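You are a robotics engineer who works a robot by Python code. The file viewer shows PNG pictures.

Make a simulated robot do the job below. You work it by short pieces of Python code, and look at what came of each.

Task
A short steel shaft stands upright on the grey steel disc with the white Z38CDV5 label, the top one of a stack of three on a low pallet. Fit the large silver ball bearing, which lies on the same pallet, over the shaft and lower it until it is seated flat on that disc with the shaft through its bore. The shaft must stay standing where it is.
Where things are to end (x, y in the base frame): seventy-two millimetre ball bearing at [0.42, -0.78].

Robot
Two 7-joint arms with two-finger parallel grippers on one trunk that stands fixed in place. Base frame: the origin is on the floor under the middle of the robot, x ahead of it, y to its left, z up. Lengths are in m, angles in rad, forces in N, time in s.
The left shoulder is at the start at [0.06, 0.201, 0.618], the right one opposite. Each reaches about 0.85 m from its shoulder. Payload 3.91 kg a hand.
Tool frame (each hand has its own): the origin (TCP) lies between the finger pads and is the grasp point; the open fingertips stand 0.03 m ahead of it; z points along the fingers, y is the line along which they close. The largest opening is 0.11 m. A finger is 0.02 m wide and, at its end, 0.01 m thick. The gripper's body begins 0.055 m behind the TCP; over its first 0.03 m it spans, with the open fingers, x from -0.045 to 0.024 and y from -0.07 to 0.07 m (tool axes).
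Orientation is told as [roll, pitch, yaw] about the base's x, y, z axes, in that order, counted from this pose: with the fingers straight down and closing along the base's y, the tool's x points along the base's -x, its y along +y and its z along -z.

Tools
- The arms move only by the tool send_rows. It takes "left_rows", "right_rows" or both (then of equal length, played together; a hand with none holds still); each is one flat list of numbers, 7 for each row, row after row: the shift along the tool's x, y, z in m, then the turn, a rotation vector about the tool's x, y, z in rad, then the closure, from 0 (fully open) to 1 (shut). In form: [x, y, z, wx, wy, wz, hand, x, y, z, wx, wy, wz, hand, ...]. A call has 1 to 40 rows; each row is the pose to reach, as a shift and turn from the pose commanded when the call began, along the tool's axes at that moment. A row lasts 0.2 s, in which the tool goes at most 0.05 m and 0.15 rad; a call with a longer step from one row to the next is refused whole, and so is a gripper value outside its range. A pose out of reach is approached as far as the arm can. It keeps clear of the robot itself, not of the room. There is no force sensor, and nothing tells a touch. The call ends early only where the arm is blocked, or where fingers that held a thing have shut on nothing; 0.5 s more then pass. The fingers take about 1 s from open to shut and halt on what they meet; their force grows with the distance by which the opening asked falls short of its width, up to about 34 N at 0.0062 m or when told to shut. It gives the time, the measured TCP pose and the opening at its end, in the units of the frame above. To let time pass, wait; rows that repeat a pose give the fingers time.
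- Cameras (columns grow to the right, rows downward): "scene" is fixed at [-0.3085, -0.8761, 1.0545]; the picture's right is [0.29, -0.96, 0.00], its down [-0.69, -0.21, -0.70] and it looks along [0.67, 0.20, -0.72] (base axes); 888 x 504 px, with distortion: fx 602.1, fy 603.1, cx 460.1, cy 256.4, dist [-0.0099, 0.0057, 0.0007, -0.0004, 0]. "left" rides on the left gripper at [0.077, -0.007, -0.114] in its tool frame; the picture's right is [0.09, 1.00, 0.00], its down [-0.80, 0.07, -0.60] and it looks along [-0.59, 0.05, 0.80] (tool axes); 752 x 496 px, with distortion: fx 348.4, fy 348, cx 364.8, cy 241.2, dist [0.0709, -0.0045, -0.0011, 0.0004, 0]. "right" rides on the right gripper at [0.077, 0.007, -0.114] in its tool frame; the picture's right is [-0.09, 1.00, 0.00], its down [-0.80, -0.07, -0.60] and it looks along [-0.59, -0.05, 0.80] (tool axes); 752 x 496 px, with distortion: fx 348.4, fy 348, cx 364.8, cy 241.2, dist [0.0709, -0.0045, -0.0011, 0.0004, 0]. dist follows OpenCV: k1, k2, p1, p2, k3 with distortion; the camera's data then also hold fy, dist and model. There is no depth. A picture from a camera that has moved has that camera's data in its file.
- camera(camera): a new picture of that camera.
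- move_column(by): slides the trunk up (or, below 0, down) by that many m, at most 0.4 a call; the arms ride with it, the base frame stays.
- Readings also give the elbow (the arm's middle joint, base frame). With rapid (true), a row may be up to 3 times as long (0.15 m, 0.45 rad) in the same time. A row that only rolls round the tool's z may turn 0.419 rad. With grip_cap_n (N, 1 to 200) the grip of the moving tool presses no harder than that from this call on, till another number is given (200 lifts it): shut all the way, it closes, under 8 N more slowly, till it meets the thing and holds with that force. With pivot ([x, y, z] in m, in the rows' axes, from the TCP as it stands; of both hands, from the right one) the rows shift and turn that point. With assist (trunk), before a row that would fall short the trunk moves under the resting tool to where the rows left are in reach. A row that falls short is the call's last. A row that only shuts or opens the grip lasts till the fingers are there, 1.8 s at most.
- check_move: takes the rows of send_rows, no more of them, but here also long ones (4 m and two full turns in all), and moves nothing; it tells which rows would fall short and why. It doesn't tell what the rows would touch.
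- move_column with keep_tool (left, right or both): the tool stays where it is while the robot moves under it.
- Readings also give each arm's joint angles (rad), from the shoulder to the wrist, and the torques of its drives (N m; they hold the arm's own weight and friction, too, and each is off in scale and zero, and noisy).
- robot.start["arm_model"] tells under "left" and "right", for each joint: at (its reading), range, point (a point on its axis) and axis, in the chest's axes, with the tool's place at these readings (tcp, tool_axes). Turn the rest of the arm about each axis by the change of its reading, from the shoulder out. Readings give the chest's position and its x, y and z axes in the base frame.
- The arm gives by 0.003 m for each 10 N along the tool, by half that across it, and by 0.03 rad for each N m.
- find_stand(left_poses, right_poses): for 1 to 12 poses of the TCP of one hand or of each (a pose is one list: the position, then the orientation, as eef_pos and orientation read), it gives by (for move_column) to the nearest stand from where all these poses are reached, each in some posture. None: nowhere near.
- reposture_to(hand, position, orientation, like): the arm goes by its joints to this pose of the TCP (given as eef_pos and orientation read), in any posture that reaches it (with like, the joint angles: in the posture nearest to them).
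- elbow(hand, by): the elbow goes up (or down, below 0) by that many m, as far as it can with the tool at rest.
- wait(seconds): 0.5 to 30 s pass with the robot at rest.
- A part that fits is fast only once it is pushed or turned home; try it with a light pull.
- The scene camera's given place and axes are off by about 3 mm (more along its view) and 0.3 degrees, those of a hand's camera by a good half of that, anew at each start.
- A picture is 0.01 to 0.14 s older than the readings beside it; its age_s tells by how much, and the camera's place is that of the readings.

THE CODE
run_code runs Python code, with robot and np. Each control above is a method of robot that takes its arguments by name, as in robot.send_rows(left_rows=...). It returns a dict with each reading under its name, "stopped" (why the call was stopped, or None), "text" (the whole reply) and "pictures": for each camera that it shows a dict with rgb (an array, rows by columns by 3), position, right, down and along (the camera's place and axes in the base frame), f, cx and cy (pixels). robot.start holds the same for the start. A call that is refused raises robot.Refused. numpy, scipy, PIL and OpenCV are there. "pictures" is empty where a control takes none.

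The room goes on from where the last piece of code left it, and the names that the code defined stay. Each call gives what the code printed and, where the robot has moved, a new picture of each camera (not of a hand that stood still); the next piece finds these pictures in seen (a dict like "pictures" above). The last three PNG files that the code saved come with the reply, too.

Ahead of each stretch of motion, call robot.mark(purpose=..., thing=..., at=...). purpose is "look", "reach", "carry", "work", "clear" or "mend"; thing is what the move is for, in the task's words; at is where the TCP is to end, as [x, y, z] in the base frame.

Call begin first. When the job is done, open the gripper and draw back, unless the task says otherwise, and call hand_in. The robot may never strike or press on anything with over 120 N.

Request:
begin()

```text
The code runs in /workdir/runs/start0.
time: 0.0
left_eef_pos: [0.4417, -0.0627, 0.6063]
left_orientation: [0.003, 0.002, -0.001]
left_width: 0.11
left_joint angles: [-0.74, 0.731, -0.084, 1.382, -0.227, 1.258, 0.768]
left_joint torques: [-3.13, -19.67, 1.3, -6.33, 0.03, -0.06, -0.11]
left_elbow: [0.2266, 0.1444, 0.9088]
right_eef_pos: [0.0681, -0.5878, 0.5857]
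right_orientation: [0.002, 0.002, -0.001]
right_width: 0.1103
right_joint angles: [1.325, -0.023, -0.215, 1.731, -0.017, 1.082, -1.534]
right_joint torques: [-0.07, -10.47, -0.44, -7.59, 0.07, -0.21, 0.06]
right_elbow: [0.0584, -0.3111, 0.9387]
trunk travel left (down, up): [-0.062, 0.528]
chest position: [0.0016, -0.0012, 0.6176]
chest axes: [[1.0, 0.0, -0.001], [0.0, 1.0, 0.0014], [0.001, -0.0014, 1.0]]
at 0 s; pictures: scene, right, left
```

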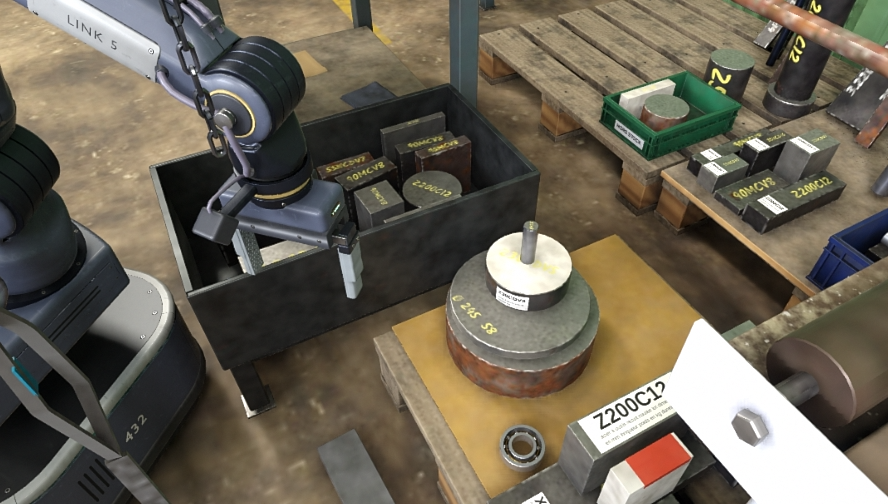

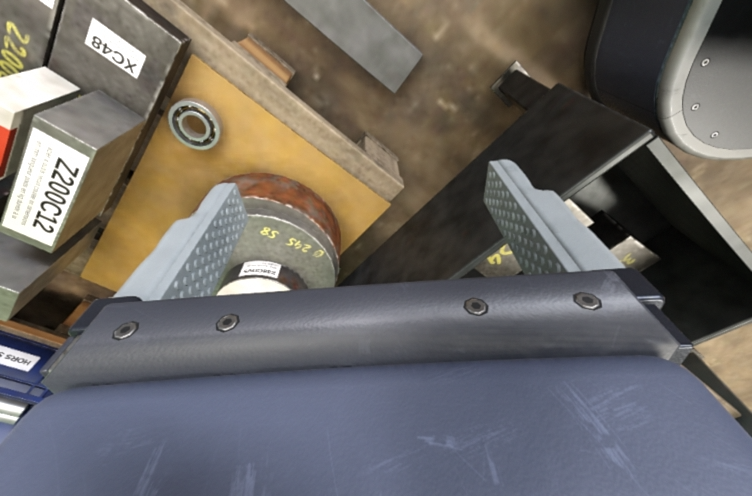

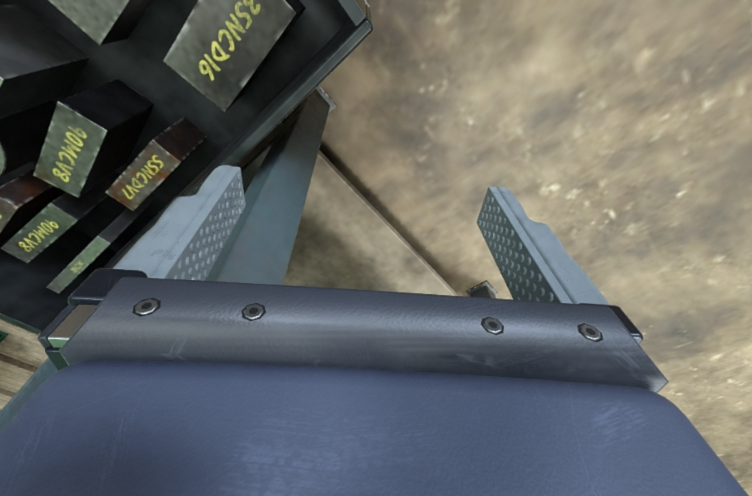

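```python
import cv2, json
from PIL import Image
S=robot.start
print(S.keys())
for k,p in S['pictures'].items():
    print(k,{a:(b if a!='rgb' else b.shape) for a,b in p.items()})
print(S['arm_model'])
def crop(p,box,s,name):
    im=Image.fromarray(np.array(p['rgb']).astype(np.uint8)).crop(box)
    im=im.resize((im.width*s,im.height*s),Image.BICUBIC); im.save(name)
crop(S['pictures']['scene'],(430,200,630,400),5,'a.png')
crop(S['pictures']['scene'],(480,410,570,490),10,'b.png')
crop(S['pictures']['right'],(150,85,240,165),10,'c.png')
```

```text
dict_keys(['stopped', 'text', 'time', 'left_eef_pos', 'left_orientation', 'left_width', 'left_joint angles', 'left_joint torques', 'left_elbow', 'right_eef_pos', 'right_orientation', 'right_width', 'right_joint angles', 'right_joint torques', 'right_elbow', 'trunk travel left (down, up)', 'chest position', 'chest axes', 'pictures', 'arm_model'])
scene {'position': array([-0.3085, -0.8761,  1.0545]), 'right': array([ 0.2869, -0.958 ,  0.    ]), 'down': array([-0.6882, -0.2061, -0.6956]), 'along': array([ 0.6664,  0.1996, -0.7184]), 'f': 602.1, 'cx': 460.1, 'cy': 256.4, 'fy': 603.1, 'dist': array([-0.0099,  0.0057,  0.0007, -0.0004,  0.    ]), 'model': 'radial', 'age_s': 0.098, 'rgb': (504, 888, 3)}
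right {'position': array([-0.0075, -0.5799,  0.7002]), 'right': array([8.870e-02, 9.961e-01, 1.000e-04]), 'down': array([ 0.8021, -0.0715,  0.593 ]), 'along': array([ 0.5907, -0.0524, -0.8052]), 'f': 348.4, 'cx': 364.8, 'cy': 241.2, 'fy': 348.0, 'dist': array([ 0.0709, -0.0045, -0.0011,  0.0004,  0.    ]), 'model': 'radial', 'age_s': 0.101, 'rgb': (496, 752, 3)}
left {'position': array([ 0.3638, -0.0691,  0.7199]), 'right': array([-0.0877,  0.9961,  0.002 ]), 'down': array([0.8018, 0.0694, 0.5937]), 'along': array([ 0.5912,  0.0536, -0.8047]), 'f': 348.4, 'cx': 364.8, 'cy': 241.2, 'fy': 348.0, 'dist': array([ 0.0709, -0.0045, -0.0011,  0.0004,  0.    ]), 'model': 'radial', 'age_s': 0.111, 'rgb': (496, 752, 3)}
{'left': {'at': [-0.74054, 0.73129, -0.08308, 1.383, -0.22707, 1.25873, 0.7676], 'range': [[-2.25147, 2.25147], [-1.46608, 2.05949], [-2.56563, 2.56563], [0.03491, 2.6529], [-2.86234, 2.86234], [-2.00713, 2.00713], [-3.00197, 3.00197]], 'point': [[0.0595, 0.1469, -0.1511], [0.0594, 0.2022, 0.0], [0.1093, 0.1853, 0.0867], [0.2257, 0.1458, 0.2888], [0.2941, 0.0798, 0.2583], [0.4395, -0.0605, 0.1936], [0.4395, -0.0606, 0.1236]], 'axis': [[-0.001, 0.3442, 0.9389], [0.675, 0.693, -0.2533], [-0.492, 0.1669, -0.8545], [0.627, 0.7488, -0.2148], [-0.6852, 0.6613, 0.3052], [0.6944, 0.7196, -0.0005], [-0.001, 0.0018, 1.0]], 'slides': [False, False, False, False, False, False, False], 'tcp': [0.4397, -0.0609, -0.0114], 'tool_axes': [[-1.0, -0.0001, -0.001], [-0.0001, 1.0, -0.0017], [0.001, -0.0018, -1.0]]}, 'right': {'at': [1.32523, -0.02234, -0.2145, 1.73084, -0.0171, 1.08245, -1.53502], 'range': [[-2.25147, 2.25147], [-1.46608, 2.05949], [-2.56563, 2.56563], [0.03491, 2.6529], [-2.86234, 2.86234], [-2.00713, 2.00713], [-3.00197, 3.00197]], 'point': [[0.0595, -0.1456, -0.1507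], [0.0594, -0.2006, 0.0006], [0.0587, -0.2331, 0.0966], [0.0572, -0.3091, 0.3207], [0.0604, -0.3973, 0.274], [0.0672, -0.5847, 0.1748], [0.0673, -0.5848, 0.1048]], 'axis': [[0.001, 0.3416, -0.9399], [0.9699, 0.2285, 0.084], [-0.0064, -0.3211, 0.947], [0.9995, 0.0276, 0.0161], [0.032, -0.8834, -0.4675], [0.9994, 0.0357, 0.001], [0.001, -0.0017, -1.0]], 'slides': [False, False, False, False, False, False, False], 'tcp': [0.0674, -0.5851, -0.0302], 'tool_axes': [[-1.0, 0.0002, -0.001], [0.0002, 1.0, -0.0017], [0.001, -0.0017, -1.0]]}}
at 0 s; pictures: a.png, b.png, c.png
```

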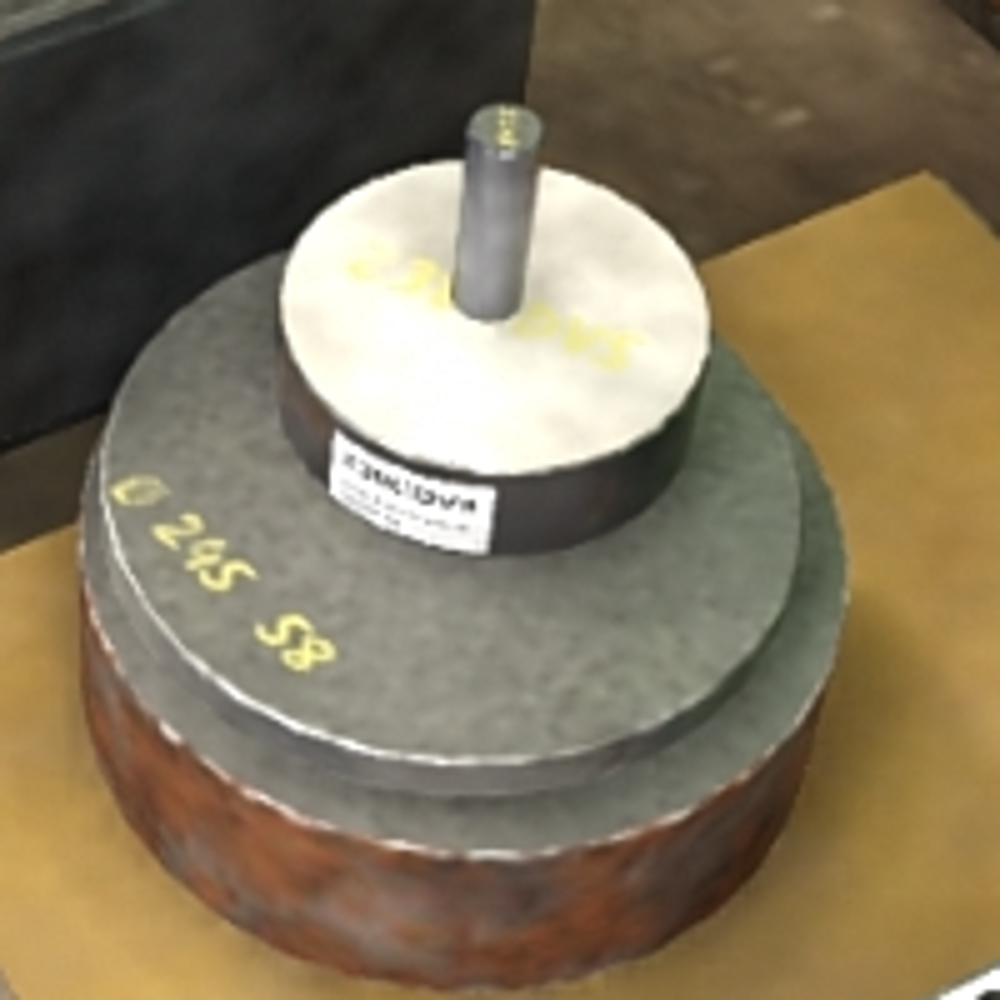

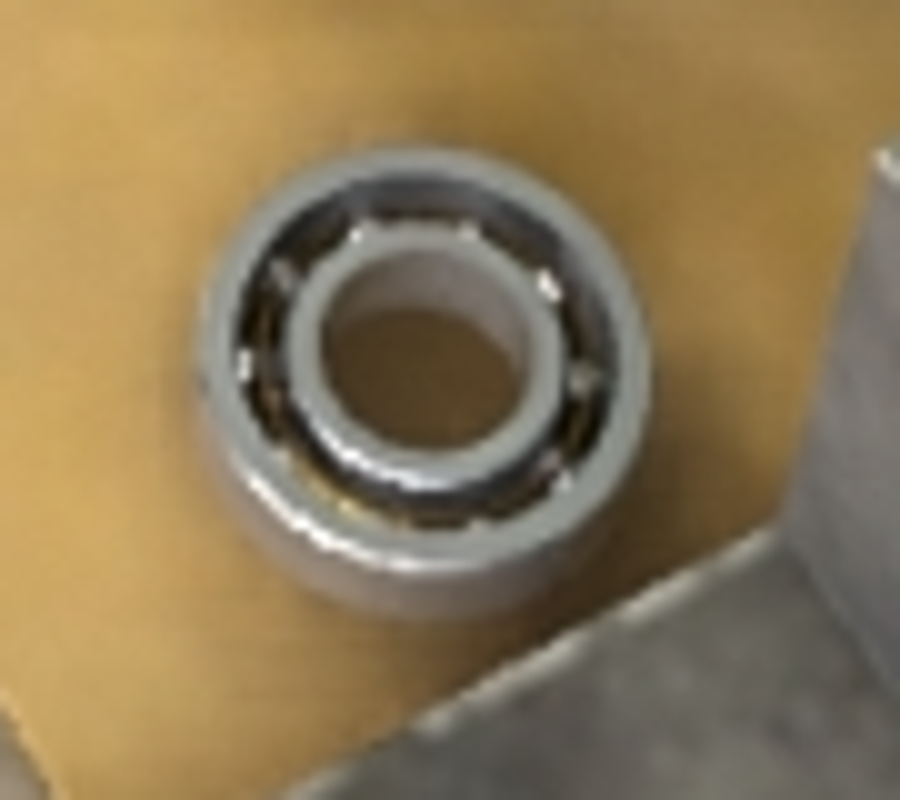

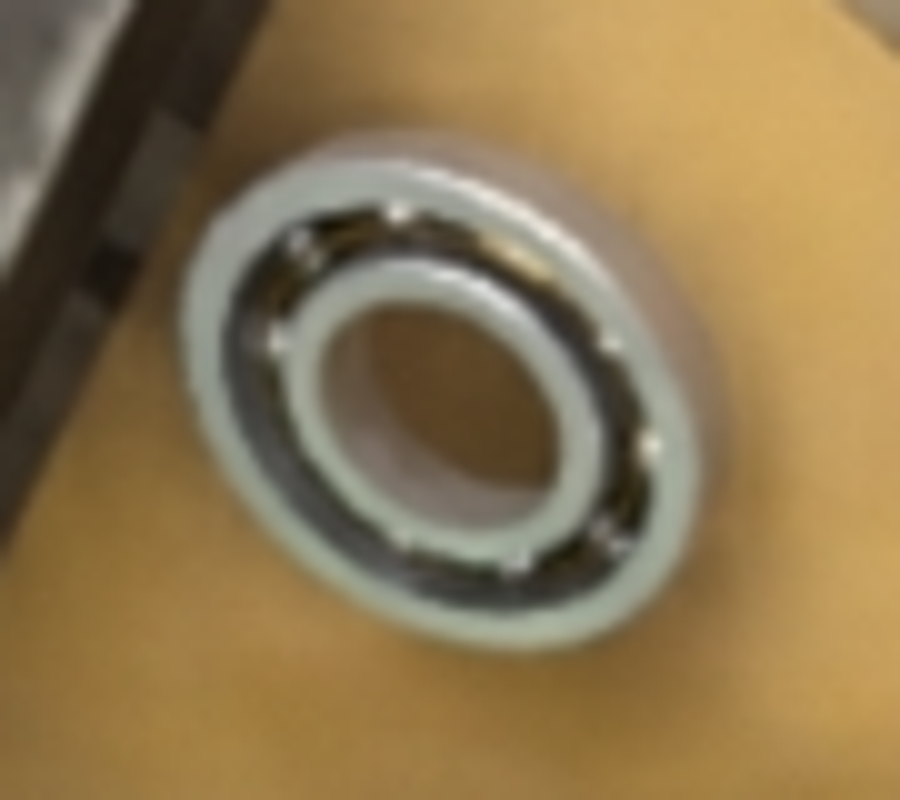

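```python
from scipy.optimize import least_squares
from scipy.spatial.transform import Rotation as Rot
def KD(p):
    return np.array([[p['f'],0,p['cx']],[0,p.get('fy',p['f']),p['cy']],[0,0,1.]]),np.array(p['dist'],float)
def Rcam(p):
    M=np.array([p['right'],p['down'],p['along']],float)
    u,s,vt=np.linalg.svd(M); return u@vt
def ray(p,uv):
    K,D=KD(p)
    x=cv2.undistortPoints(np.array(uv,float).reshape(-1,1,2),K,D).reshape(-1,2)
    d=np.c_[x,np.ones(len(x))]@Rcam(p)
    d/=np.linalg.norm(d,axis=1)[:,None]
    return d if np.ndim(uv)>1 else d[0]
def proj(p,X):
    K,D=KD(p)
    Xc=(np.atleast_2d(X)-p['position'])@Rcam(p).T
    uv,_=cv2.projectPoints(Xc.reshape(-1,1,3),np.zeros(3),np.zeros(3),K,D)
    uv=uv.reshape(-1,2)
    return uv if np.ndim(X)>1 else uv[0]
def onz(p,uv,z):
    d=ray(p,uv); 
    t=(z-p['position'][2])/d[...,2]
    return p['position']+d*np.expand_dims(t,-1)
def tri(obs):
    A=np.zeros((3,3));b=np.zeros(3)
    for p,uv in obs:
        d=ray(p,uv);M=np.eye(3)-np.outer(d,d);A+=M;b+=M@p['position']
    X=np.linalg.solve(A,b)
    return X,[np.round(proj(p,X)-uv,2) for p,uv in obs]
sc0=S['pictures']['scene'];r0=S['pictures']['right']
np.set_printoptions(precision=4,suppress=True)
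print(tri([(sc0,(480+42.5-.5,410+35.3-.5)),(r0,(150+44-.5,85+41.2-.5))]))
for z in (0.15,0.17,0.19):
    print(z,np.linalg.norm(onz(sc0,(499.5,445),z)-onz(sc0,(545,447),z)))
# label corners on top disc
crop(r0,(200,160,360,300),6,'c.png')
for z in (0.28,0.3,0.32,0.34,0.36):
    print(z,onz(sc0,(430+489/5-.5,200+293/5-.5),z),onz(sc0,(430+495/5-.5,200+315/5-.5),z), np.linalg.norm(onz(sc0,(430+280/5,260),z)-onz(sc0,(430+712/5,266),z)), np.linalg.norm(onz(sc0,(430+100/5,295),z)-onz(sc0,(430+803/5,305),z)))
```

```text
(array([ 0.1407, -0.8425,  0.1831]), [array([ 0.48, -0.75]), array([ 0.16, -0.94])])
0.15 0.07284329036926702
0.17 0.07123260401505445
0.19 0.06962191766084179
0.28 [ 0.4403 -0.7771  0.28  ] [ 0.4303 -0.7815  0.28  ] 0.1527238055704173 0.23493278914377264
0.3 [ 0.421  -0.7797  0.3   ] [ 0.4113 -0.7839  0.3   ] 0.14878000168222066 0.22886609349125422
0.32 [ 0.4016 -0.7822  0.32  ] [ 0.3922 -0.7863  0.32  ] 0.14483619779402387 0.22279939783873587
0.34 [ 0.3823 -0.7848  0.34  ] [ 0.3731 -0.7888  0.34  ] 0.14089239390582714 0.21673270218621754
0.36 [ 0.363  -0.7873  0.36  ] [ 0.354  -0.7912  0.36  ] 0.13694859001763046 0.21066600653369927
at 0 s; pictures: c.png
```

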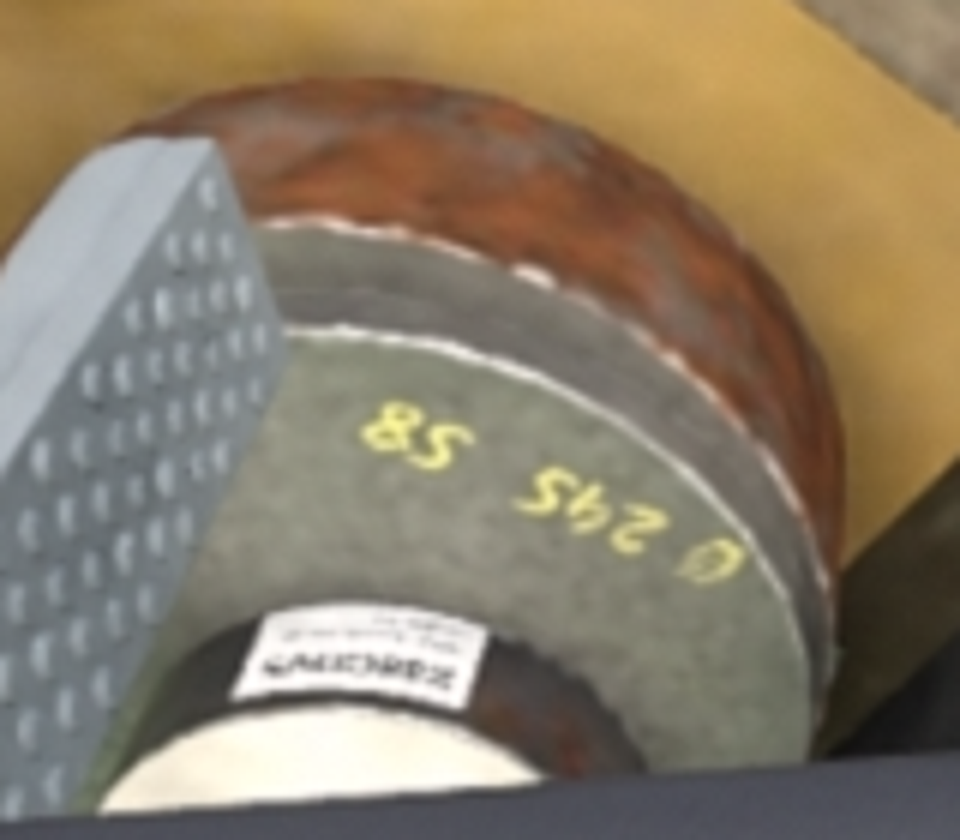

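```python
A=lambda x,y:(430+x/5-.5,200+y/5-.5)
C=lambda x,y:(200+x/6-.5,160+y/6-.5)
for a,c in [((337,428),(465,709)),((496,486),(232,694)),((490,554),(268,614)),((330,492),(488,630)),((316,655),(390,425)),((135,492),(712,560))]:
    print(tri([(sc0,A(*a)),(r0,C(*c))]))
crop(sc0,(440,340,740,504),4,'a.png')
crop(r0,(0,0,260,280),4,'b.png')
crop(sc0,(510,210,550,275),15,'c.png')
```

```text
(array([ 0.3409, -0.7451,  0.3041]), [array([-0.08,  0.38]), array([0.02, 0.43])])
(array([ 0.3299, -0.8011,  0.3053]), [array([-0.13,  0.6 ]), array([0.02, 0.67])])
(array([ 0.3307, -0.8019,  0.2713]), [array([ 0.01, -0.02]), array([-0.  , -0.02])])
(array([ 0.3389, -0.7447,  0.2744]), [array([ 0.  , -0.01]), array([-0.  , -0.01])])
(array([ 0.2766, -0.7562,  0.2672]), [array([ 0.01, -0.02]), array([ 0.  , -0.02])])
(array([ 0.32  , -0.6816,  0.275 ]), [array([ 0.06, -0.2 ]), array([-0.  , -0.22])])
at 0 s; pictures: a.png, b.png, c.png
```

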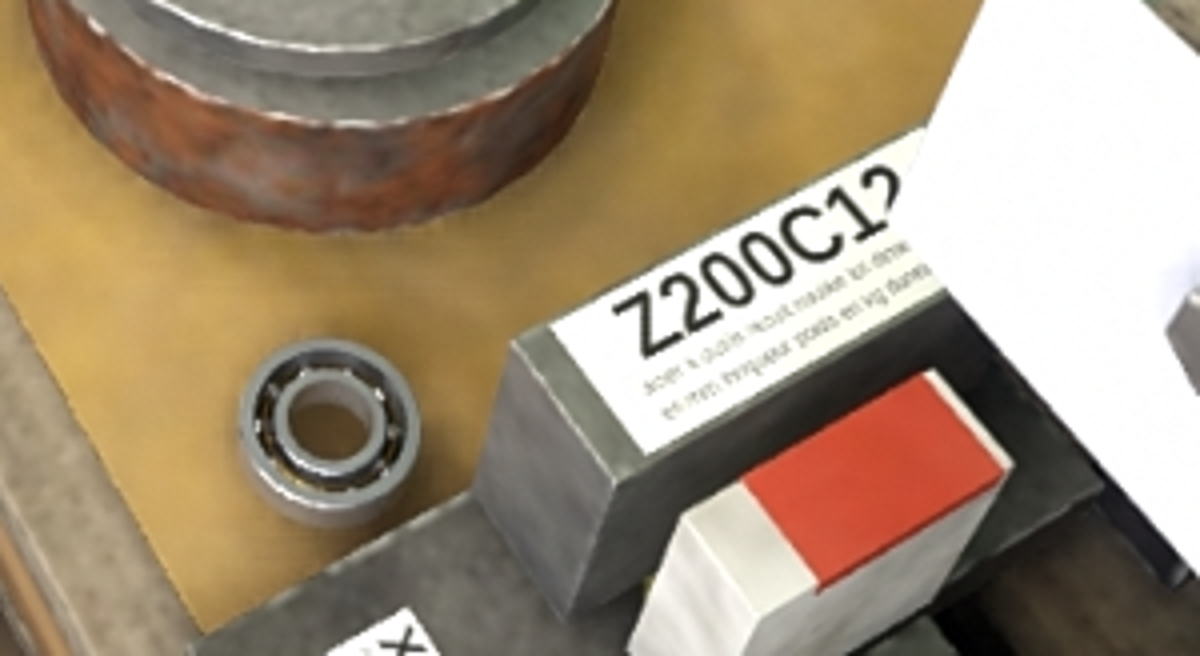

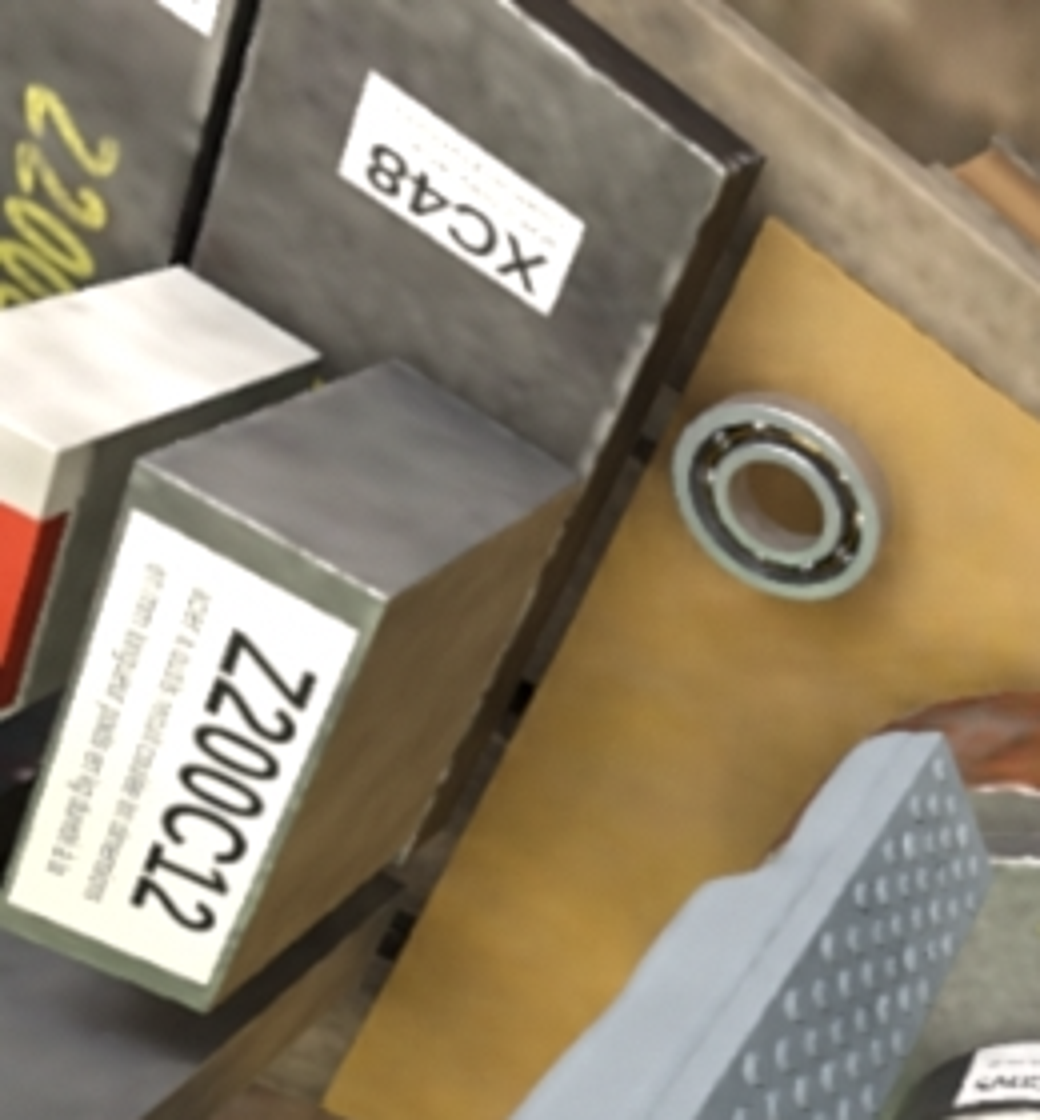

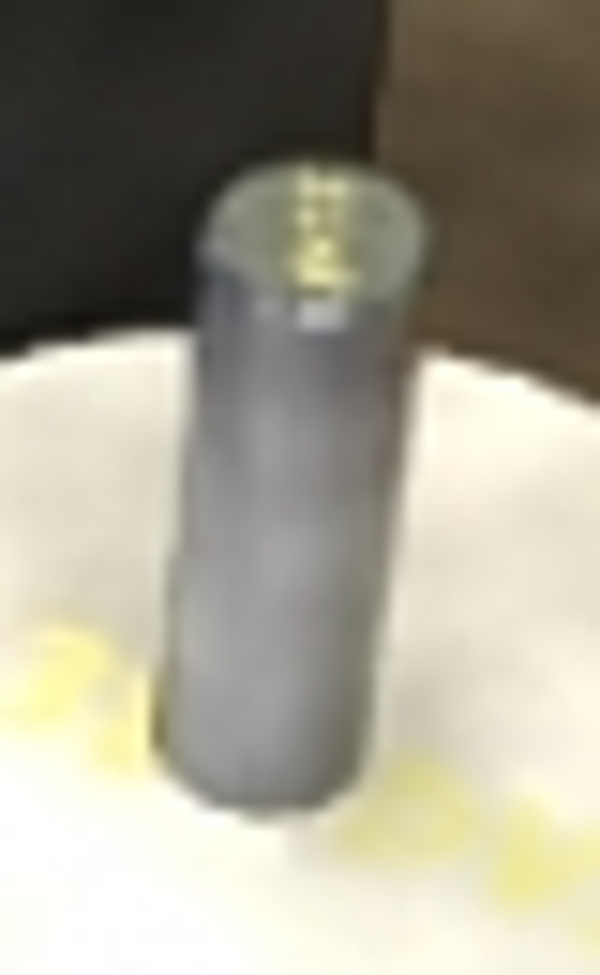

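```python
A=lambda x,y:(440+x/4-.5,340+y/4-.5)
B=lambda x,y:(x/4-.5,y/4-.5)
for n,a,c in [('blk top near',(513,342),(388,598)),('blk top 2',(615,482),(135,463)),('blk bottom',(472,492),(578,478)),('blk bottom2',(566,622),(392,360)),('plate corner',(190,645),(722,170)),('label',(407,607),(548,315)),('white top',(682,515),(55,452)),('lbl',(551,325),(358,630)),('lbl2',(646,455),(133,508))]:
    print(n,tri([(sc0,A(*a)),(r0,B(*c))]))
C=lambda x,y:(510+x/15-.5,210+y/15-.5)
for z in (0.3,0.305,0.31):
    b=onz(sc0,C(262,735),z)
    w=np.linalg.norm(onz(sc0,C(153,725),z)-onz(sc0,C(372,745),z))
    hs=np.linspace(0.03,0.15,241)
    e=[np.linalg.norm(proj(sc0,b+[0,0,h])-C(315,233)) for h in hs]
    print(b,w,hs[np.argmin(e)],min(e))
print('blk far',onz(r0,B(208,1010),0.30))
for z in (0.15,0.16):
  print('board',[onz(r0,uv,z) for uv in [B(772,217),B(326,1100),(390,204)]], onz(sc0,(392,327),z))
print(tri([(sc0,(391.5,327)),(r0,(390,204))]))
```

```text
blk top near (array([ 0.1256, -0.9007,  0.3017]), [array([ 0.32, -0.63]), array([ 0.07, -0.84])])
blk top 2 (array([ 0.0848, -0.9413,  0.304 ]), [array([ 0.59, -1.11]), array([ 0.09, -1.56])])
blk bottom (array([ 0.1236, -0.9003,  0.1936]), [array([ 0.73, -1.21]), array([ 0.19, -1.52])])
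blk bottom2 (array([ 0.0841, -0.9414,  0.1935]), [array([ 0.53, -0.85]), array([ 0.12, -1.11])])
plate corner (array([ 0.0381, -0.8137,  0.1913]), [array([ 0.67, -0.76]), array([ 0.26, -1.2 ])])
label (array([ 0.0737, -0.8855,  0.1926]), [array([ 0.68, -0.97]), array([ 0.2 , -1.33])])
white top (array([ 0.0824, -0.9643,  0.2986]), [array([ 0.54, -1.04]), array([ 0.07, -1.44])])
lbl (array([ 0.1336, -0.9119,  0.3047]), [array([ 0.2, -0.4]), array([ 0.04, -0.53])])
lbl2 (array([ 0.0964, -0.9497,  0.3043]), [array([ 0.41, -0.8 ]), array([ 0.06, -1.1 ])])
[ 0.4199 -0.7793  0.3   ] 0.02535270370176553 0.079 0.3140378137026983
[ 0.415 -0.78   0.305] 0.02518469373687647 0.0785 0.3112751222097532
[ 0.4102 -0.7806  0.31  ] 0.025016683771987357 0.078 0.3088240095554325
blk far [ 0.2665 -1.0418  0.3   ]
board [array([ 0.0574, -0.8227,  0.15  ]), array([ 0.4291, -1.1946,  0.15  ]), array([ 0.3165, -0.5627,  0.15  ])] [ 0.3173 -0.5552  0.15  ]
board [array([ 0.0562, -0.8183,  0.16  ]), array([ 0.4212, -1.1834,  0.16  ]), array([ 0.3106, -0.563 ,  0.16  ])] [ 0.3104 -0.5587  0.16  ]
(array([ 0.3007, -0.5633,  0.1751]), [array([ 0.25, -0.43]), array([ 0.1 , -0.52])])
at 0 s; pictures: none, as the robot has not moved
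```

```python
def fitcirc(P):
    f=lambda q:np.hypot(P[:,0]-q[0],P[:,1]-q[1])-q[2]
    r=least_squares(f,[P[:,0].mean(),P[:,1].mean(),0.05]);return r.x,np.abs(r.fun).max()
A=lambda x,y:(430+x/5-.5,200+y/5-.5)
C=lambda x,y:(200+x/6-.5,160+y/6-.5)
def fit3(obs,q0):
    def f(q):
        o=[]
        for p,uv in obs:
            P=onz(p,np.array(uv),q[2]);o+=list(np.hypot(P[:,0]-q[0],P[:,1]-q[1])-q[3])
        return np.array(o)
    r=least_squares(f,q0);return r.x,np.abs(r.fun).max()
print('d1',fit3([(sc0,[A(*a) for a in [(82,580),(120,680),(170,735),(300,818),(500,858),(650,828),(780,740),(840,640),(848,560),(820,480)]]),(r0,[C(*a) for a in [(270,224),(400,230),(530,272),(670,352),(770,460),(830,590)]])],[.37,-.78,.24,.13]))
print('d2',fit3([(sc0,[A(*a) for a in [(103,470),(125,580),(230,695),(400,757),(560,758),(700,700),(790,580),(800,480),(760,385),(200,295),(130,380)]]),(r0,[C(*a) for a in [(290,330),(430,340),(560,385),(700,490),(790,620),(812,720)]])],[.37,-.78,.27,.12]))
print('d3',fit3([(sc0,[A(*a) for a in [(280,300),(305,385),(400,455),(500,474),(620,450),(700,380),(711,320),(670,228),(570,172),(430,162),(330,205)]]),(r0,[C(*a) for a in [(100,810),(160,752),(250,712),(350,704),(450,725),(540,778)]])],[.41,-.78,.3,.07]))
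Bs=lambda x,y:(480+x/10-.5,410+y/10-.5)
Br=lambda x,y:(150+x/10-.5,85+y/10-.5)
print('brg',fit3([(sc0,[Bs(*a) for a in [(200,350),(260,205),(420,145),(570,200),(654,370),(600,510),(430,575),(270,510)]]),(r0,[Br(*a) for a in [(182,330),(230,205),(370,157),(560,230),(700,470),(650,600),(520,652),(300,560)]])],[.14,-.84,.18,.036]))
print('bore',fit3([(sc0,[Bs(*a) for a in [(320,350),(420,248),(530,355),(430,452)]]),(r0,[Br(*a) for a in [(320,375),(405,300),(560,450),(480,530)]])],[.14,-.84,.18,.036]))
# bin corners
print('bin top corner',tri([(sc0,(186,293)),(r0,(655,137))]))
print('bin bottom corner',tri([(sc0,(223,371)),(r0,(558,84))]))
crop(sc0,(170,100,400,320),5,'a.png')
```

```text
d1 (array([ 0.354 , -0.7881,  0.2517,  0.1312]), np.float64(0.0030823662805934127))
d2 (array([ 0.359 , -0.782 ,  0.2736,  0.1186]), np.float64(0.0024014625599942108))
d3 (array([ 0.4041, -0.7844,  0.3108,  0.074 ]), np.float64(0.0026151019344808762))
brg (array([ 0.1417, -0.8429,  0.1809,  0.0354]), np.float64(0.0021952424614755453))
bore (array([ 0.1414, -0.8424,  0.1829,  0.0165]), np.float64(0.0015530551046648855))
bin top corner (array([ 0.1487, -0.3023,  0.3493]), [array([2.25, 0.97]), array([ 4.89, -0.23])])
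bin bottom corner (array([ 0.1356, -0.3174,  0.1642]), [array([ 2.81, -0.28]), array([ 3.64, -2.08])])
at 0 s; pictures: a.png
```

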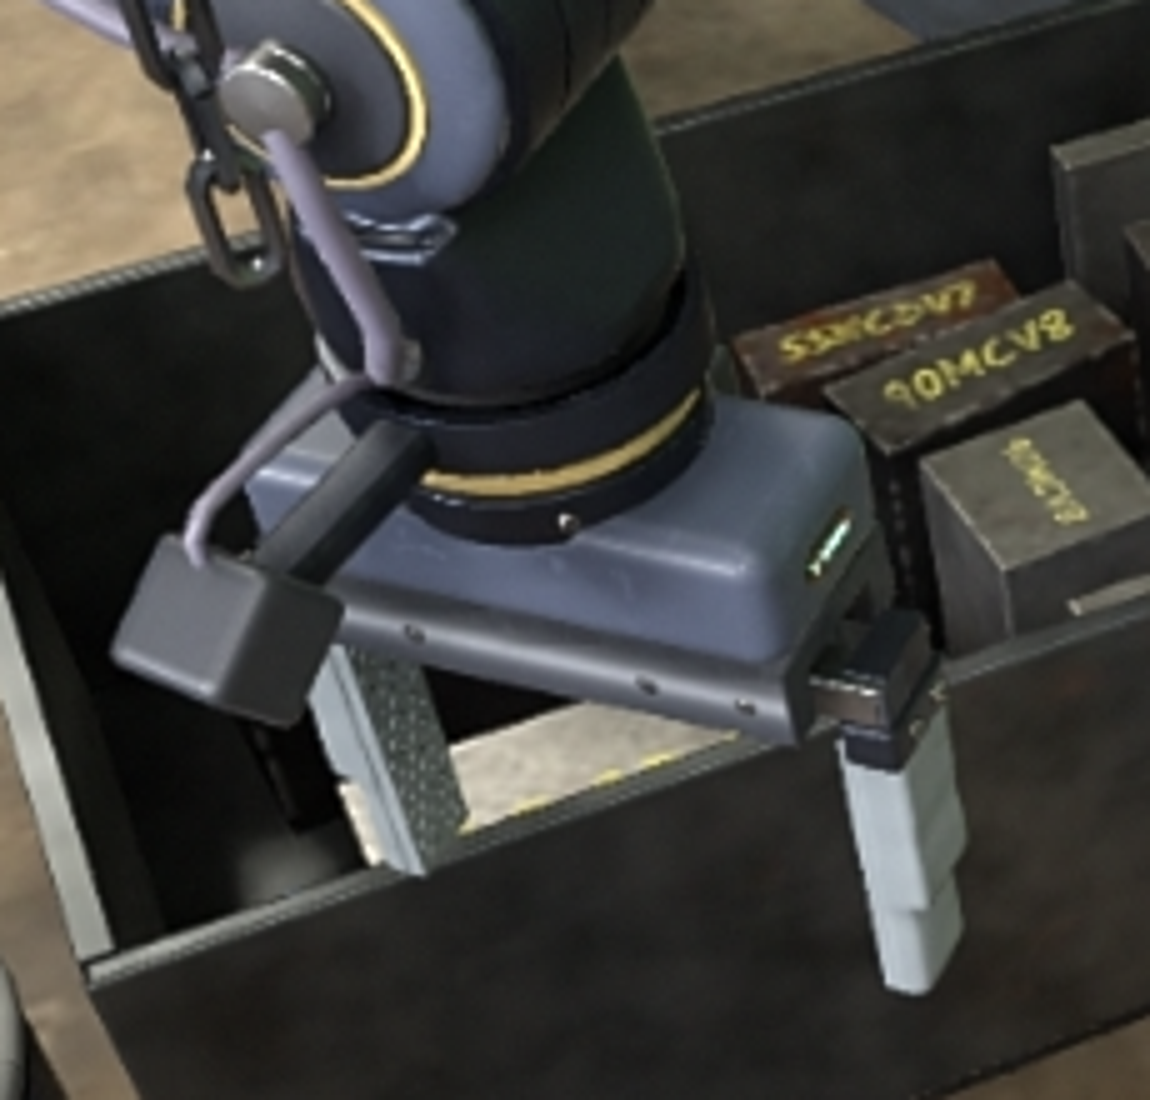

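```python
R0=np.array([[-1,0,0],[0,1,0],[0,0,-1.]])
def Rof(o): return Rot.from_euler('xyz',o).as_matrix()@R0
def oof(R): return Rot.from_matrix(R@R0.T).as_euler('xyz')
def Rtool(lean,tilt):
    a=np.radians(lean);t=np.radians(tilt)
    L=np.array([np.cos(a),np.sin(a),0]);U=np.array([0,0,1.])
    z=-(L*np.sin(t)+U*np.cos(t)); x=-L*np.cos(t)+U*np.sin(t)
    return np.c_[x,np.cross(z,x),z]
def boxpts(x,y,z,s=0.005):
    g=[np.linspace(a,b,max(2,int((b-a)/s)+1)) for a,b in (x,y,z)]
    return np.stack(np.meshgrid(*g),-1).reshape(-1,3)
def parts(w):
    f=np.vstack([boxpts((-.01,.01),(w/2,w/2+.01),(0.005,.03)),boxpts((-.012,.012),(w/2,w/2+.016),(-.055,.008))])
    return dict(f1=f,f2=f*[1,-1,1],body=np.vstack([boxpts((-.045,.024),(-.07,.07),(-.085,-.055)),boxpts((-.045,.03),(-.072,.072),(-.12,-.085))]),cam=boxpts((.06,.11),(-.018,.032),(-.15,-.1)))
def dcyl(P,c,r,zt):
    a=np.hypot(P[:,0]-c[0],P[:,1]-c[1])-r;b=P[:,2]-zt
    return (np.hypot(np.maximum(a,0),np.maximum(b,0))+np.minimum(np.maximum(a,b),0)).min()
u=np.array([.7071,-.7071,0]);n=np.array([.7071,.7071,0])
def dbox(P,c,lu,ln,zt):
    q=P-np.array([c[0],c[1],0]);U=q@u;N=q@n
    d=np.c_[np.maximum(-U,U-lu),np.maximum(N,-ln-N),P[:,2]-zt]
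    return (np.linalg.norm(np.maximum(d,0),axis=1)+np.minimum(d.max(1),0)).min()
def clear(p,R,w):
    o={}
    for k,Q in parts(w).items():
        P=Q@R.T+p
        d=dict(d1=dcyl(P,(.354,-.788),.132,.252),d2=dcyl(P,(.359,-.782),.12,.274),d3=dcyl(P,(.405,-.784),.075,.308),blk=dbox(P,(.1245,-.9),.2,.06,.304),plate=dbox(P,(.038,-.8137),.3,.15,.193))
        m=min(d,key=d.get);o[k]=(m,round(float(d[m])*1000))
    return o
AM=S['arm_model']['right']
def fk(q,chest=np.array(S['chest position']),CA=np.array(S['chest axes']).T):
    R=np.eye(3);t=np.zeros(3);pts=[]
    for i in range(7):
        a=np.array(AM['axis'][i]);a/=np.linalg.norm(a);p=np.array(AM['point'][i])
        pts.append(chest+CA@(R@p+t))
        Ri=Rot.from_rotvec(a*(q[i]-AM['at'][i])).as_matrix()
        t=t+R@(p-Ri@p);R=R@Ri
    return chest+CA@(R@np.array(AM['tcp'])+t),CA@R@np.array(AM['tool_axes']).T,np.array(pts)
def ik(p,R,q0):
    q=np.array(q0,float)
    def e(q):
        a,b,_=fk(q);return np.r_[a-p,0.3*Rot.from_matrix(b@R.T).as_rotvec()]
    for it in range(100):
        r=e(q)
        if np.linalg.norm(r)<1e-5:break
        J=np.array([(e(q+1e-5*np.eye(7)[i])-r)/1e-5 for i in range(7)]).T
        dq=-J.T@np.linalg.solve(J@J.T+1e-5*np.eye(6),r);q+=dq*min(1,0.1/np.abs(dq).max())
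    return q,np.linalg.norm(e(q))
brg=np.array([.1415,-.8427,.172])
for lean in (70,75,80,85,90):
    for tilt in (18,22,26,30):
        R=Rtool(lean,tilt);p=brg-R@np.array([0,0,.028])
        q,e=ik(p,R,S['right_joint angles'])
        print(lean,tilt,clear(p,R,.088),np.round(q,2),round(e,4))
for lean in (90,100,110):
    for tilt in (22,26,30):
      for z in (.315,.42):
        R=Rtool(lean,tilt);p=np.array([.415,-.78,z])-R@np.array([0,0,.028])
        q,e=ik(p,R,S['right_joint angles'])
        print(lean,tilt,z,np.round(q,2),round(e,4))
```

```text
70 18 {'f1': ('plate', 21), 'f2': ('d1', 17), 'body': ('d1', -9), 'cam': ('blk', 21)} [ 1.39  1.32 -0.03  0.56 -0.31  0.66 -2.41] 0.0
70 22 {'f1': ('plate', 21), 'f2': ('d1', 14), 'body': ('d1', -11), 'cam': ('blk', 28)} [ 1.37  1.29 -0.07  0.67 -0.39  0.54 -2.3 ] 0.0
70 26 {'f1': ('plate', 21), 'f2': ('d1', 11), 'body': ('d1', -13), 'cam': ('blk', 36)} [ 1.33  1.27 -0.13  0.75 -0.47  0.44 -2.16] 0.0
70 30 {'f1': ('plate', 21), 'f2': ('d1', 9), 'body': ('d1', -15), 'cam': ('blk', 44)} [ 1.28  1.27 -0.23  0.81 -0.56  0.35 -1.99] 0.0
75 18 {'f1': ('plate', 17), 'f2': ('d1', 17), 'body': ('d1', -5), 'cam': ('blk', 21)} [ 1.41  1.31  0.01  0.59 -0.31  0.62 -2.51] 0.0
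75 22 {'f1': ('plate', 17), 'f2': ('d1', 15), 'body': ('d1', -7), 'cam': ('blk', 28)} [ 1.39  1.28 -0.03  0.7  -0.39  0.5  -2.4 ] 0.0
75 26 {'f1': ('plate', 17), 'f2': ('d1', 12), 'body': ('d1', -8), 'cam': ('blk', 36)} [ 1.36  1.26 -0.1   0.78 -0.48  0.39 -2.26] 0.0
75 30 {'f1': ('plate', 17), 'f2': ('d1', 11), 'body': ('d1', -10), 'cam': ('blk', 44)} [ 1.3   1.25 -0.2   0.85 -0.57  0.29 -2.09] 0.0
80 18 {'f1': ('plate', 13), 'f2': ('d1', 18), 'body': ('d1', -1), 'cam': ('blk', 21)} [ 1.43  1.3   0.04  0.62 -0.32  0.6  -2.61] 0.0
80 22 {'f1': ('plate', 13), 'f2': ('d1', 16), 'body': ('d1', -2), 'cam': ('blk', 28)} [ 1.42  1.27  0.01  0.72 -0.4   0.47 -2.51] 0.0
80 26 {'f1': ('plate', 14), 'f2': ('d1', 14), 'body': ('d1', -2), 'cam': ('blk', 35)} [ 1.39  1.25 -0.05  0.81 -0.49  0.35 -2.37] 0.0
80 30 {'f1': ('plate', 14), 'f2': ('d1', 13), 'body': ('d1', -4), 'cam': ('blk', 44)} [ 1.34  1.24 -0.15  0.88 -0.58  0.24 -2.19] 0.0
85 18 {'f1': ('plate', 10), 'f2': ('d1', 19), 'body': ('d1', 5), 'cam': ('blk', 21)} [ 1.45  1.29  0.08  0.63 -0.32  0.58 -2.72] 0.0
85 22 {'f1': ('plate', 10), 'f2': ('d1', 18), 'body': ('d1', 5), 'cam': ('blk', 28)} [ 1.45  1.26  0.06  0.74 -0.41  0.44 -2.62] 0.0
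85 26 {'f1': ('plate', 10), 'f2': ('d1', 17), 'body': ('d1', 4), 'cam': ('blk', 35)} [ 1.42  1.24  0.01  0.83 -0.5   0.32 -2.49] 0.0
85 30 {'f1': ('plate', 11), 'f2': ('d1', 16), 'body': ('d1', 4), 'cam': ('blk', 43)} [ 1.38  1.23 -0.09  0.9  -0.59  0.2  -2.31] 0.0
90 18 {'f1': ('plate', 7), 'f2': ('d1', 22), 'body': ('d1', 11), 'cam': ('blk', 20)} [ 1.48  1.29  0.12  0.64 -0.33  0.57 -2.84] 0.0
90 22 {'f1': ('plate', 7), 'f2': ('d1', 21), 'body': ('d1', 11), 'cam': ('blk', 27)} [ 1.48  1.26  0.11  0.75 -0.41  0.43 -2.74] 0.0
90 26 {'f1': ('plate', 8), 'f2': ('d1', 21), 'body': ('d1', 11), 'cam': ('blk', 34)} [ 1.46  1.23  0.07  0.84 -0.5   0.3  -2.62] 0.0
90 30 {'f1': ('plate', 8), 'f2': ('d1', 21), 'body': ('d1', 11), 'cam': ('blk', 43)} [ 1.43  1.22 -0.01  0.91 -0.6   0.17 -2.45] 0.0
90 22 0.315 [ 0.97  1.1   0.07  0.69 -0.65  0.82 -2.2 ] 0.0
90 22 0.42 [ 0.95  0.9   0.11  0.74 -0.63  0.97 -2.25] 0.0
90 26 0.315 [ 0.95  1.07  0.04  0.79 -0.75  0.73 -2.09] 0.0
90 26 0.42 [ 0.93  0.87  0.09  0.84 -0.72  0.88 -2.15] 0.0
90 30 0.315 [ 0.92  1.05 -0.01  0.86 -0.85  0.65 -1.95] 0.0
90 30 0.42 [ 0.91  0.85  0.06  0.93 -0.82  0.8  -2.04] 0.0
100 22 0.315 [ 1.01  1.06  0.12  0.76 -0.65  0.74 -2.39] 0.0
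100 22 0.42 [ 0.99  0.87  0.15  0.81 -0.61  0.89 -2.44] 0.0
100 26 0.315 [ 1.    1.03  0.09  0.86 -0.74  0.64 -2.27] 0.0
100 26 0.42 [ 0.98  0.84  0.13  0.91 -0.7   0.79 -2.34] 0.0
100 30 0.315 [ 0.97  1.01  0.04  0.94 -0.85  0.55 -2.13] 0.0
100 30 0.42 [ 0.97  0.81  0.11  1.   -0.8   0.69 -2.23] 0.0
110 22 0.315 [ 1.06  1.05  0.18  0.8  -0.63  0.69 -2.6 ] 0.0
110 22 0.42 [ 1.04  0.85  0.2   0.84 -0.58  0.84 -2.65] 0.0
110 26 0.315 [ 1.06  1.01  0.16  0.9  -0.72  0.58 -2.49] 0.0
110 26 0.42 [ 1.04  0.81  0.19  0.95 -0.65  0.73 -2.56] 0.0
110 30 0.315 [ 1.04  0.99  0.11  0.98 -0.83  0.47 -2.35] 0.0
110 30 0.42 [ 1.03  0.78  0.17  1.04 -0.75  0.62 -2.46] 0.0
at 0 s; pictures: none, as the robot has not moved
```

```python
from scipy.spatial.transform import Slerp
cmd_p=np.array(S['right_eef_pos']);cmd_R=Rof(S['right_orientation'])
def mkrows(poses):
    rows=[]
    for p,R,g in poses:
        rows+=list(cmd_R.T@(p-cmd_p))+list(Rot.from_matrix(cmd_R.T@R).as_rotvec())+[g]
    return [float(x) for x in rows]
def go(poses,**k):
    global cmd_p,cmd_R
    r=robot.send_rows(right_rows=mkrows(poses),**k)
    cmd_p,cmd_R=poses[-1][0].copy(),poses[-1][1].copy()
    print(r['text']);print('stopped',r['stopped'],'cmd',cmd_p,oof(cmd_R))
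    return r
def bez(P,s):
    P=[np.array(x,float) for x in P]
    while len(P)>1:P=[a*(1-s)+b*s for a,b in zip(P,P[1:])]
    return P[0]
sm=lambda t:3*t*t-2*t**3
Rg=Rtool(90,26)
pg=brg-Rg@np.array([0,0,.028])
pre=pg+[0,0,.075]
sl=Slerp([0,1],Rot.from_matrix([cmd_R,Rg]))
N=18
poses=[]
for i in range(1,N+1):
    s=sm(i/N)
    poses.append((bez([cmd_p,cmd_p+[.04,-.09,-.06],pre+[0,0.01,.12],pre],s),sl(s).as_matrix(),0.22*min(1,i/10)))
q=S['right_joint angles']
for p,R,g in poses:
    q,e=ik(p,R,q)
    print(p,clear(p,R,.11*(1-g)),np.round(q,2),fk(q)[2][5])
print([onz(sc0,uv,.35) for uv in [(186,293),(540,172),(449,84),(150,167)]])
print(robot.check_move(right_rows=mkrows(poses+[(pg,Rg,.22),(pg+[0,0,.2],Rg,.22),(np.array([.415,-.768,.45]),Rg,.22),(np.array([.415,-.768,.34]),Rg,.22)]))['text'])
```

```text
[ 0.0692 -0.5902  0.5841] {'f1': ('d2', 377), 'f2': ('d2', 337), 'body': ('d2', 396), 'cam': ('d2', 491)} [ 1.32 -0.01 -0.21  1.72 -0.02  1.08 -1.54] [ 0.0702 -0.5899  0.7891]
[ 0.0722 -0.5972  0.5793] {'f1': ('d2', 369), 'f2': ('d2', 329), 'body': ('d2', 388), 'cam': ('d2', 483)} [ 1.32  0.01 -0.21  1.71 -0.03  1.06 -1.57] [ 0.075  -0.595   0.7842]
[ 0.0769 -0.6086  0.5712] {'f1': ('d2', 357), 'f2': ('d2', 317), 'body': ('d2', 377), 'cam': ('blk', 468)} [ 1.31  0.05 -0.2   1.69 -0.05  1.03 -1.6 ] [ 0.0824 -0.6032  0.776 ]
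[ 0.0829 -0.624   0.5596] {'f1': ('d2', 340), 'f2': ('d2', 300), 'body': ('d2', 361), 'cam': ('blk', 448)} [ 1.3   0.1  -0.19  1.66 -0.06  0.99 -1.65] [ 0.0915 -0.6143  0.7642]
[ 0.0898 -0.6431  0.5445] {'f1': ('d2', 318), 'f2': ('d2', 280), 'body': ('d2', 341), 'cam': ('blk', 423)} [ 1.3   0.16 -0.18  1.62 -0.09  0.95 -1.72] [ 0.1018 -0.6278  0.7486]
[ 0.0974 -0.6652  0.5257] {'f1': ('d2', 294), 'f2': ('d2', 255), 'body': ('d2', 317), 'cam': ('blk', 394)} [ 1.3   0.23 -0.17  1.58 -0.11  0.89 -1.79] [ 0.1124 -0.6433  0.729 ]
[ 0.1052 -0.6893  0.5036] {'f1': ('d2', 267), 'f2': ('d2', 228), 'body': ('d2', 291), 'cam': ('blk', 361)} [ 1.3   0.32 -0.16  1.52 -0.14  0.83 -1.87] [ 0.1226 -0.66    0.7057]
[ 0.1128 -0.7144  0.4786] {'f1': ('d2', 238), 'f2': ('d2', 199), 'body': ('d2', 261), 'cam': ('blk', 327)} [ 1.31  0.41 -0.14  1.46 -0.17  0.77 -1.96] [ 0.1318 -0.677   0.6792]
[ 0.1198 -0.7391  0.4514] {'f1': ('d2', 211), 'f2': ('blk', 168), 'body': ('d2', 230), 'cam': ('blk', 291)} [ 1.32  0.5  -0.12  1.39 -0.2   0.71 -2.05] [ 0.1394 -0.6933  0.6503]
[ 0.126  -0.7622  0.423 ] {'f1': ('blk', 178), 'f2': ('blk', 137), 'body': ('d2', 198), 'cam': ('blk', 256)} [ 1.33  0.59 -0.1   1.32 -0.23  0.64 -2.14] [ 0.145  -0.708   0.6198]
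[ 0.1312 -0.7824  0.3944] {'f1': ('blk', 142), 'f2': ('blk', 111), 'body': ('d2', 166), 'cam': ('blk', 224)} [ 1.35  0.68 -0.07  1.25 -0.26  0.58 -2.24] [ 0.1485 -0.7204  0.5891]
[ 0.1352 -0.7991  0.3667] {'f1': ('blk', 111), 'f2': ('d2', 87), 'body': ('d2', 135), 'cam': ('blk', 194)} [ 1.37  0.77 -0.05  1.19 -0.3   0.53 -2.33] [ 0.15   -0.7299  0.5591]
[ 0.1381 -0.8119  0.3409] {'f1': ('blk', 87), 'f2': ('d2', 68), 'body': ('d2', 107), 'cam': ('blk', 168)} [ 1.39  0.84 -0.03  1.13 -0.33  0.48 -2.42] [ 0.1497 -0.7363  0.5312]
[ 0.14   -0.8207  0.3181] {'f1': ('blk', 73), 'f2': ('d1', 51), 'body': ('d2', 82), 'cam': ('blk', 145)} [ 1.41  0.91 -0.    1.09 -0.36  0.43 -2.5 ] [ 0.1482 -0.74    0.5063]
[ 0.141  -0.8261  0.299 ] {'f1': ('blk', 64), 'f2': ('d1', 39), 'body': ('d2', 62), 'cam': ('blk', 126)} [ 1.43  0.96  0.02  1.05 -0.39  0.39 -2.56] [ 0.146  -0.7414  0.4856]
[ 0.1414 -0.8289  0.2846] {'f1': ('blk', 58), 'f2': ('d1', 33), 'body': ('d2', 49), 'cam': ('blk', 113)} [ 1.44  1.    0.03  1.03 -0.41  0.35 -2.62] [ 0.1438 -0.7414  0.4699]
[ 0.1415 -0.8301  0.2754] {'f1': ('blk', 55), 'f2': ('d1', 28), 'body': ('d2', 42), 'cam': ('blk', 105)} [ 1.45  1.02  0.05  1.02 -0.42  0.33 -2.65] [ 0.1421 -0.7408  0.4599]
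[ 0.1415 -0.8304  0.2722] {'f1': ('plate', 52), 'f2': ('d1', 27), 'body': ('d2', 40), 'cam': ('blk', 102)} [ 1.45  1.03  0.05  1.02 -0.43  0.32 -2.66] [ 0.1414 -0.7406  0.4564]
[array([ 0.149 , -0.2984,  0.35  ]), array([ 0.6001, -0.7613,  0.35  ]), array([ 0.8557, -0.5013,  0.35  ]), array([ 0.4026, -0.046 ,  0.35  ])]
every row is in reach
at 0 s; pictures: scene
```

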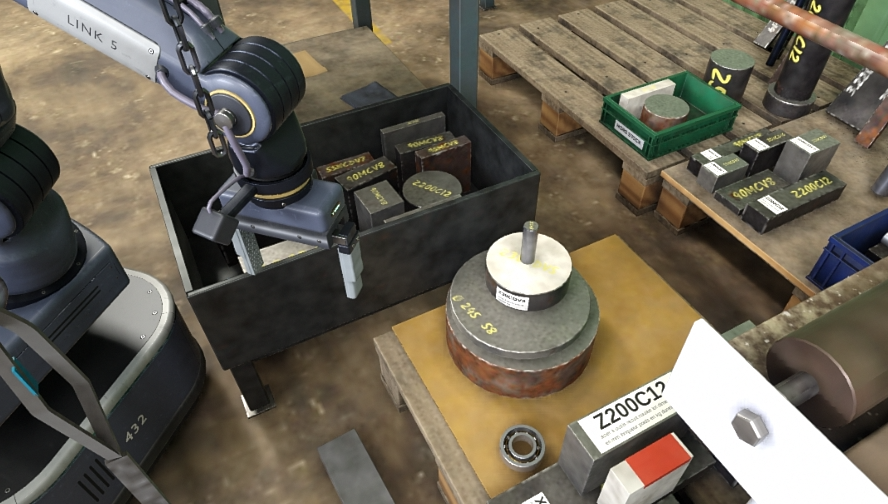

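```python
robot.mark(purpose="reach",thing="large silver ball bearing",at=[float(x) for x in pg])
r=go(poses)
```

```text
time: 4.8
left_eef_pos: [0.442, -0.0624, 0.6066]
left_orientation: [0.003, 0.002, -0.001]
left_width: 0.11
left_joint angles: [-0.74, 0.73, -0.084, 1.382, -0.227, 1.26, 0.766]
left_joint torques: [-3.03, -19.6, 1.23, -6.32, -0.01, -0.06, -0.12]
left_elbow: [0.2266, 0.1444, 0.9088]
right_eef_pos: [0.1415, -0.8299, 0.274]
right_orientation: [0.002, 0.456, 1.57]
right_width: 0.0848
right_joint angles: [1.447, 1.016, 0.047, 1.031, -0.44, 0.318, -2.644]
right_joint torques: [-1.42, -18.85, 0.46, -6.7, 0.01, -0.61, 0.13]
right_elbow: [0.0937, -0.5308, 0.6903]
right joints allow a turn about the tool's z of: [6.283, -0.698]
trunk travel left (down, up): [-0.062, 0.528]
chest position: [0.0017, -0.0017, 0.6176]
chest axes: [[1.0, 0.0, -0.0012], [0.0, 1.0, 0.0021], [0.0012, -0.0021, 1.0]]
stopped None cmd [ 0.1415 -0.8304  0.2722] [-0.      0.4538  1.5708]
at 5 s; pictures: scene, right
```

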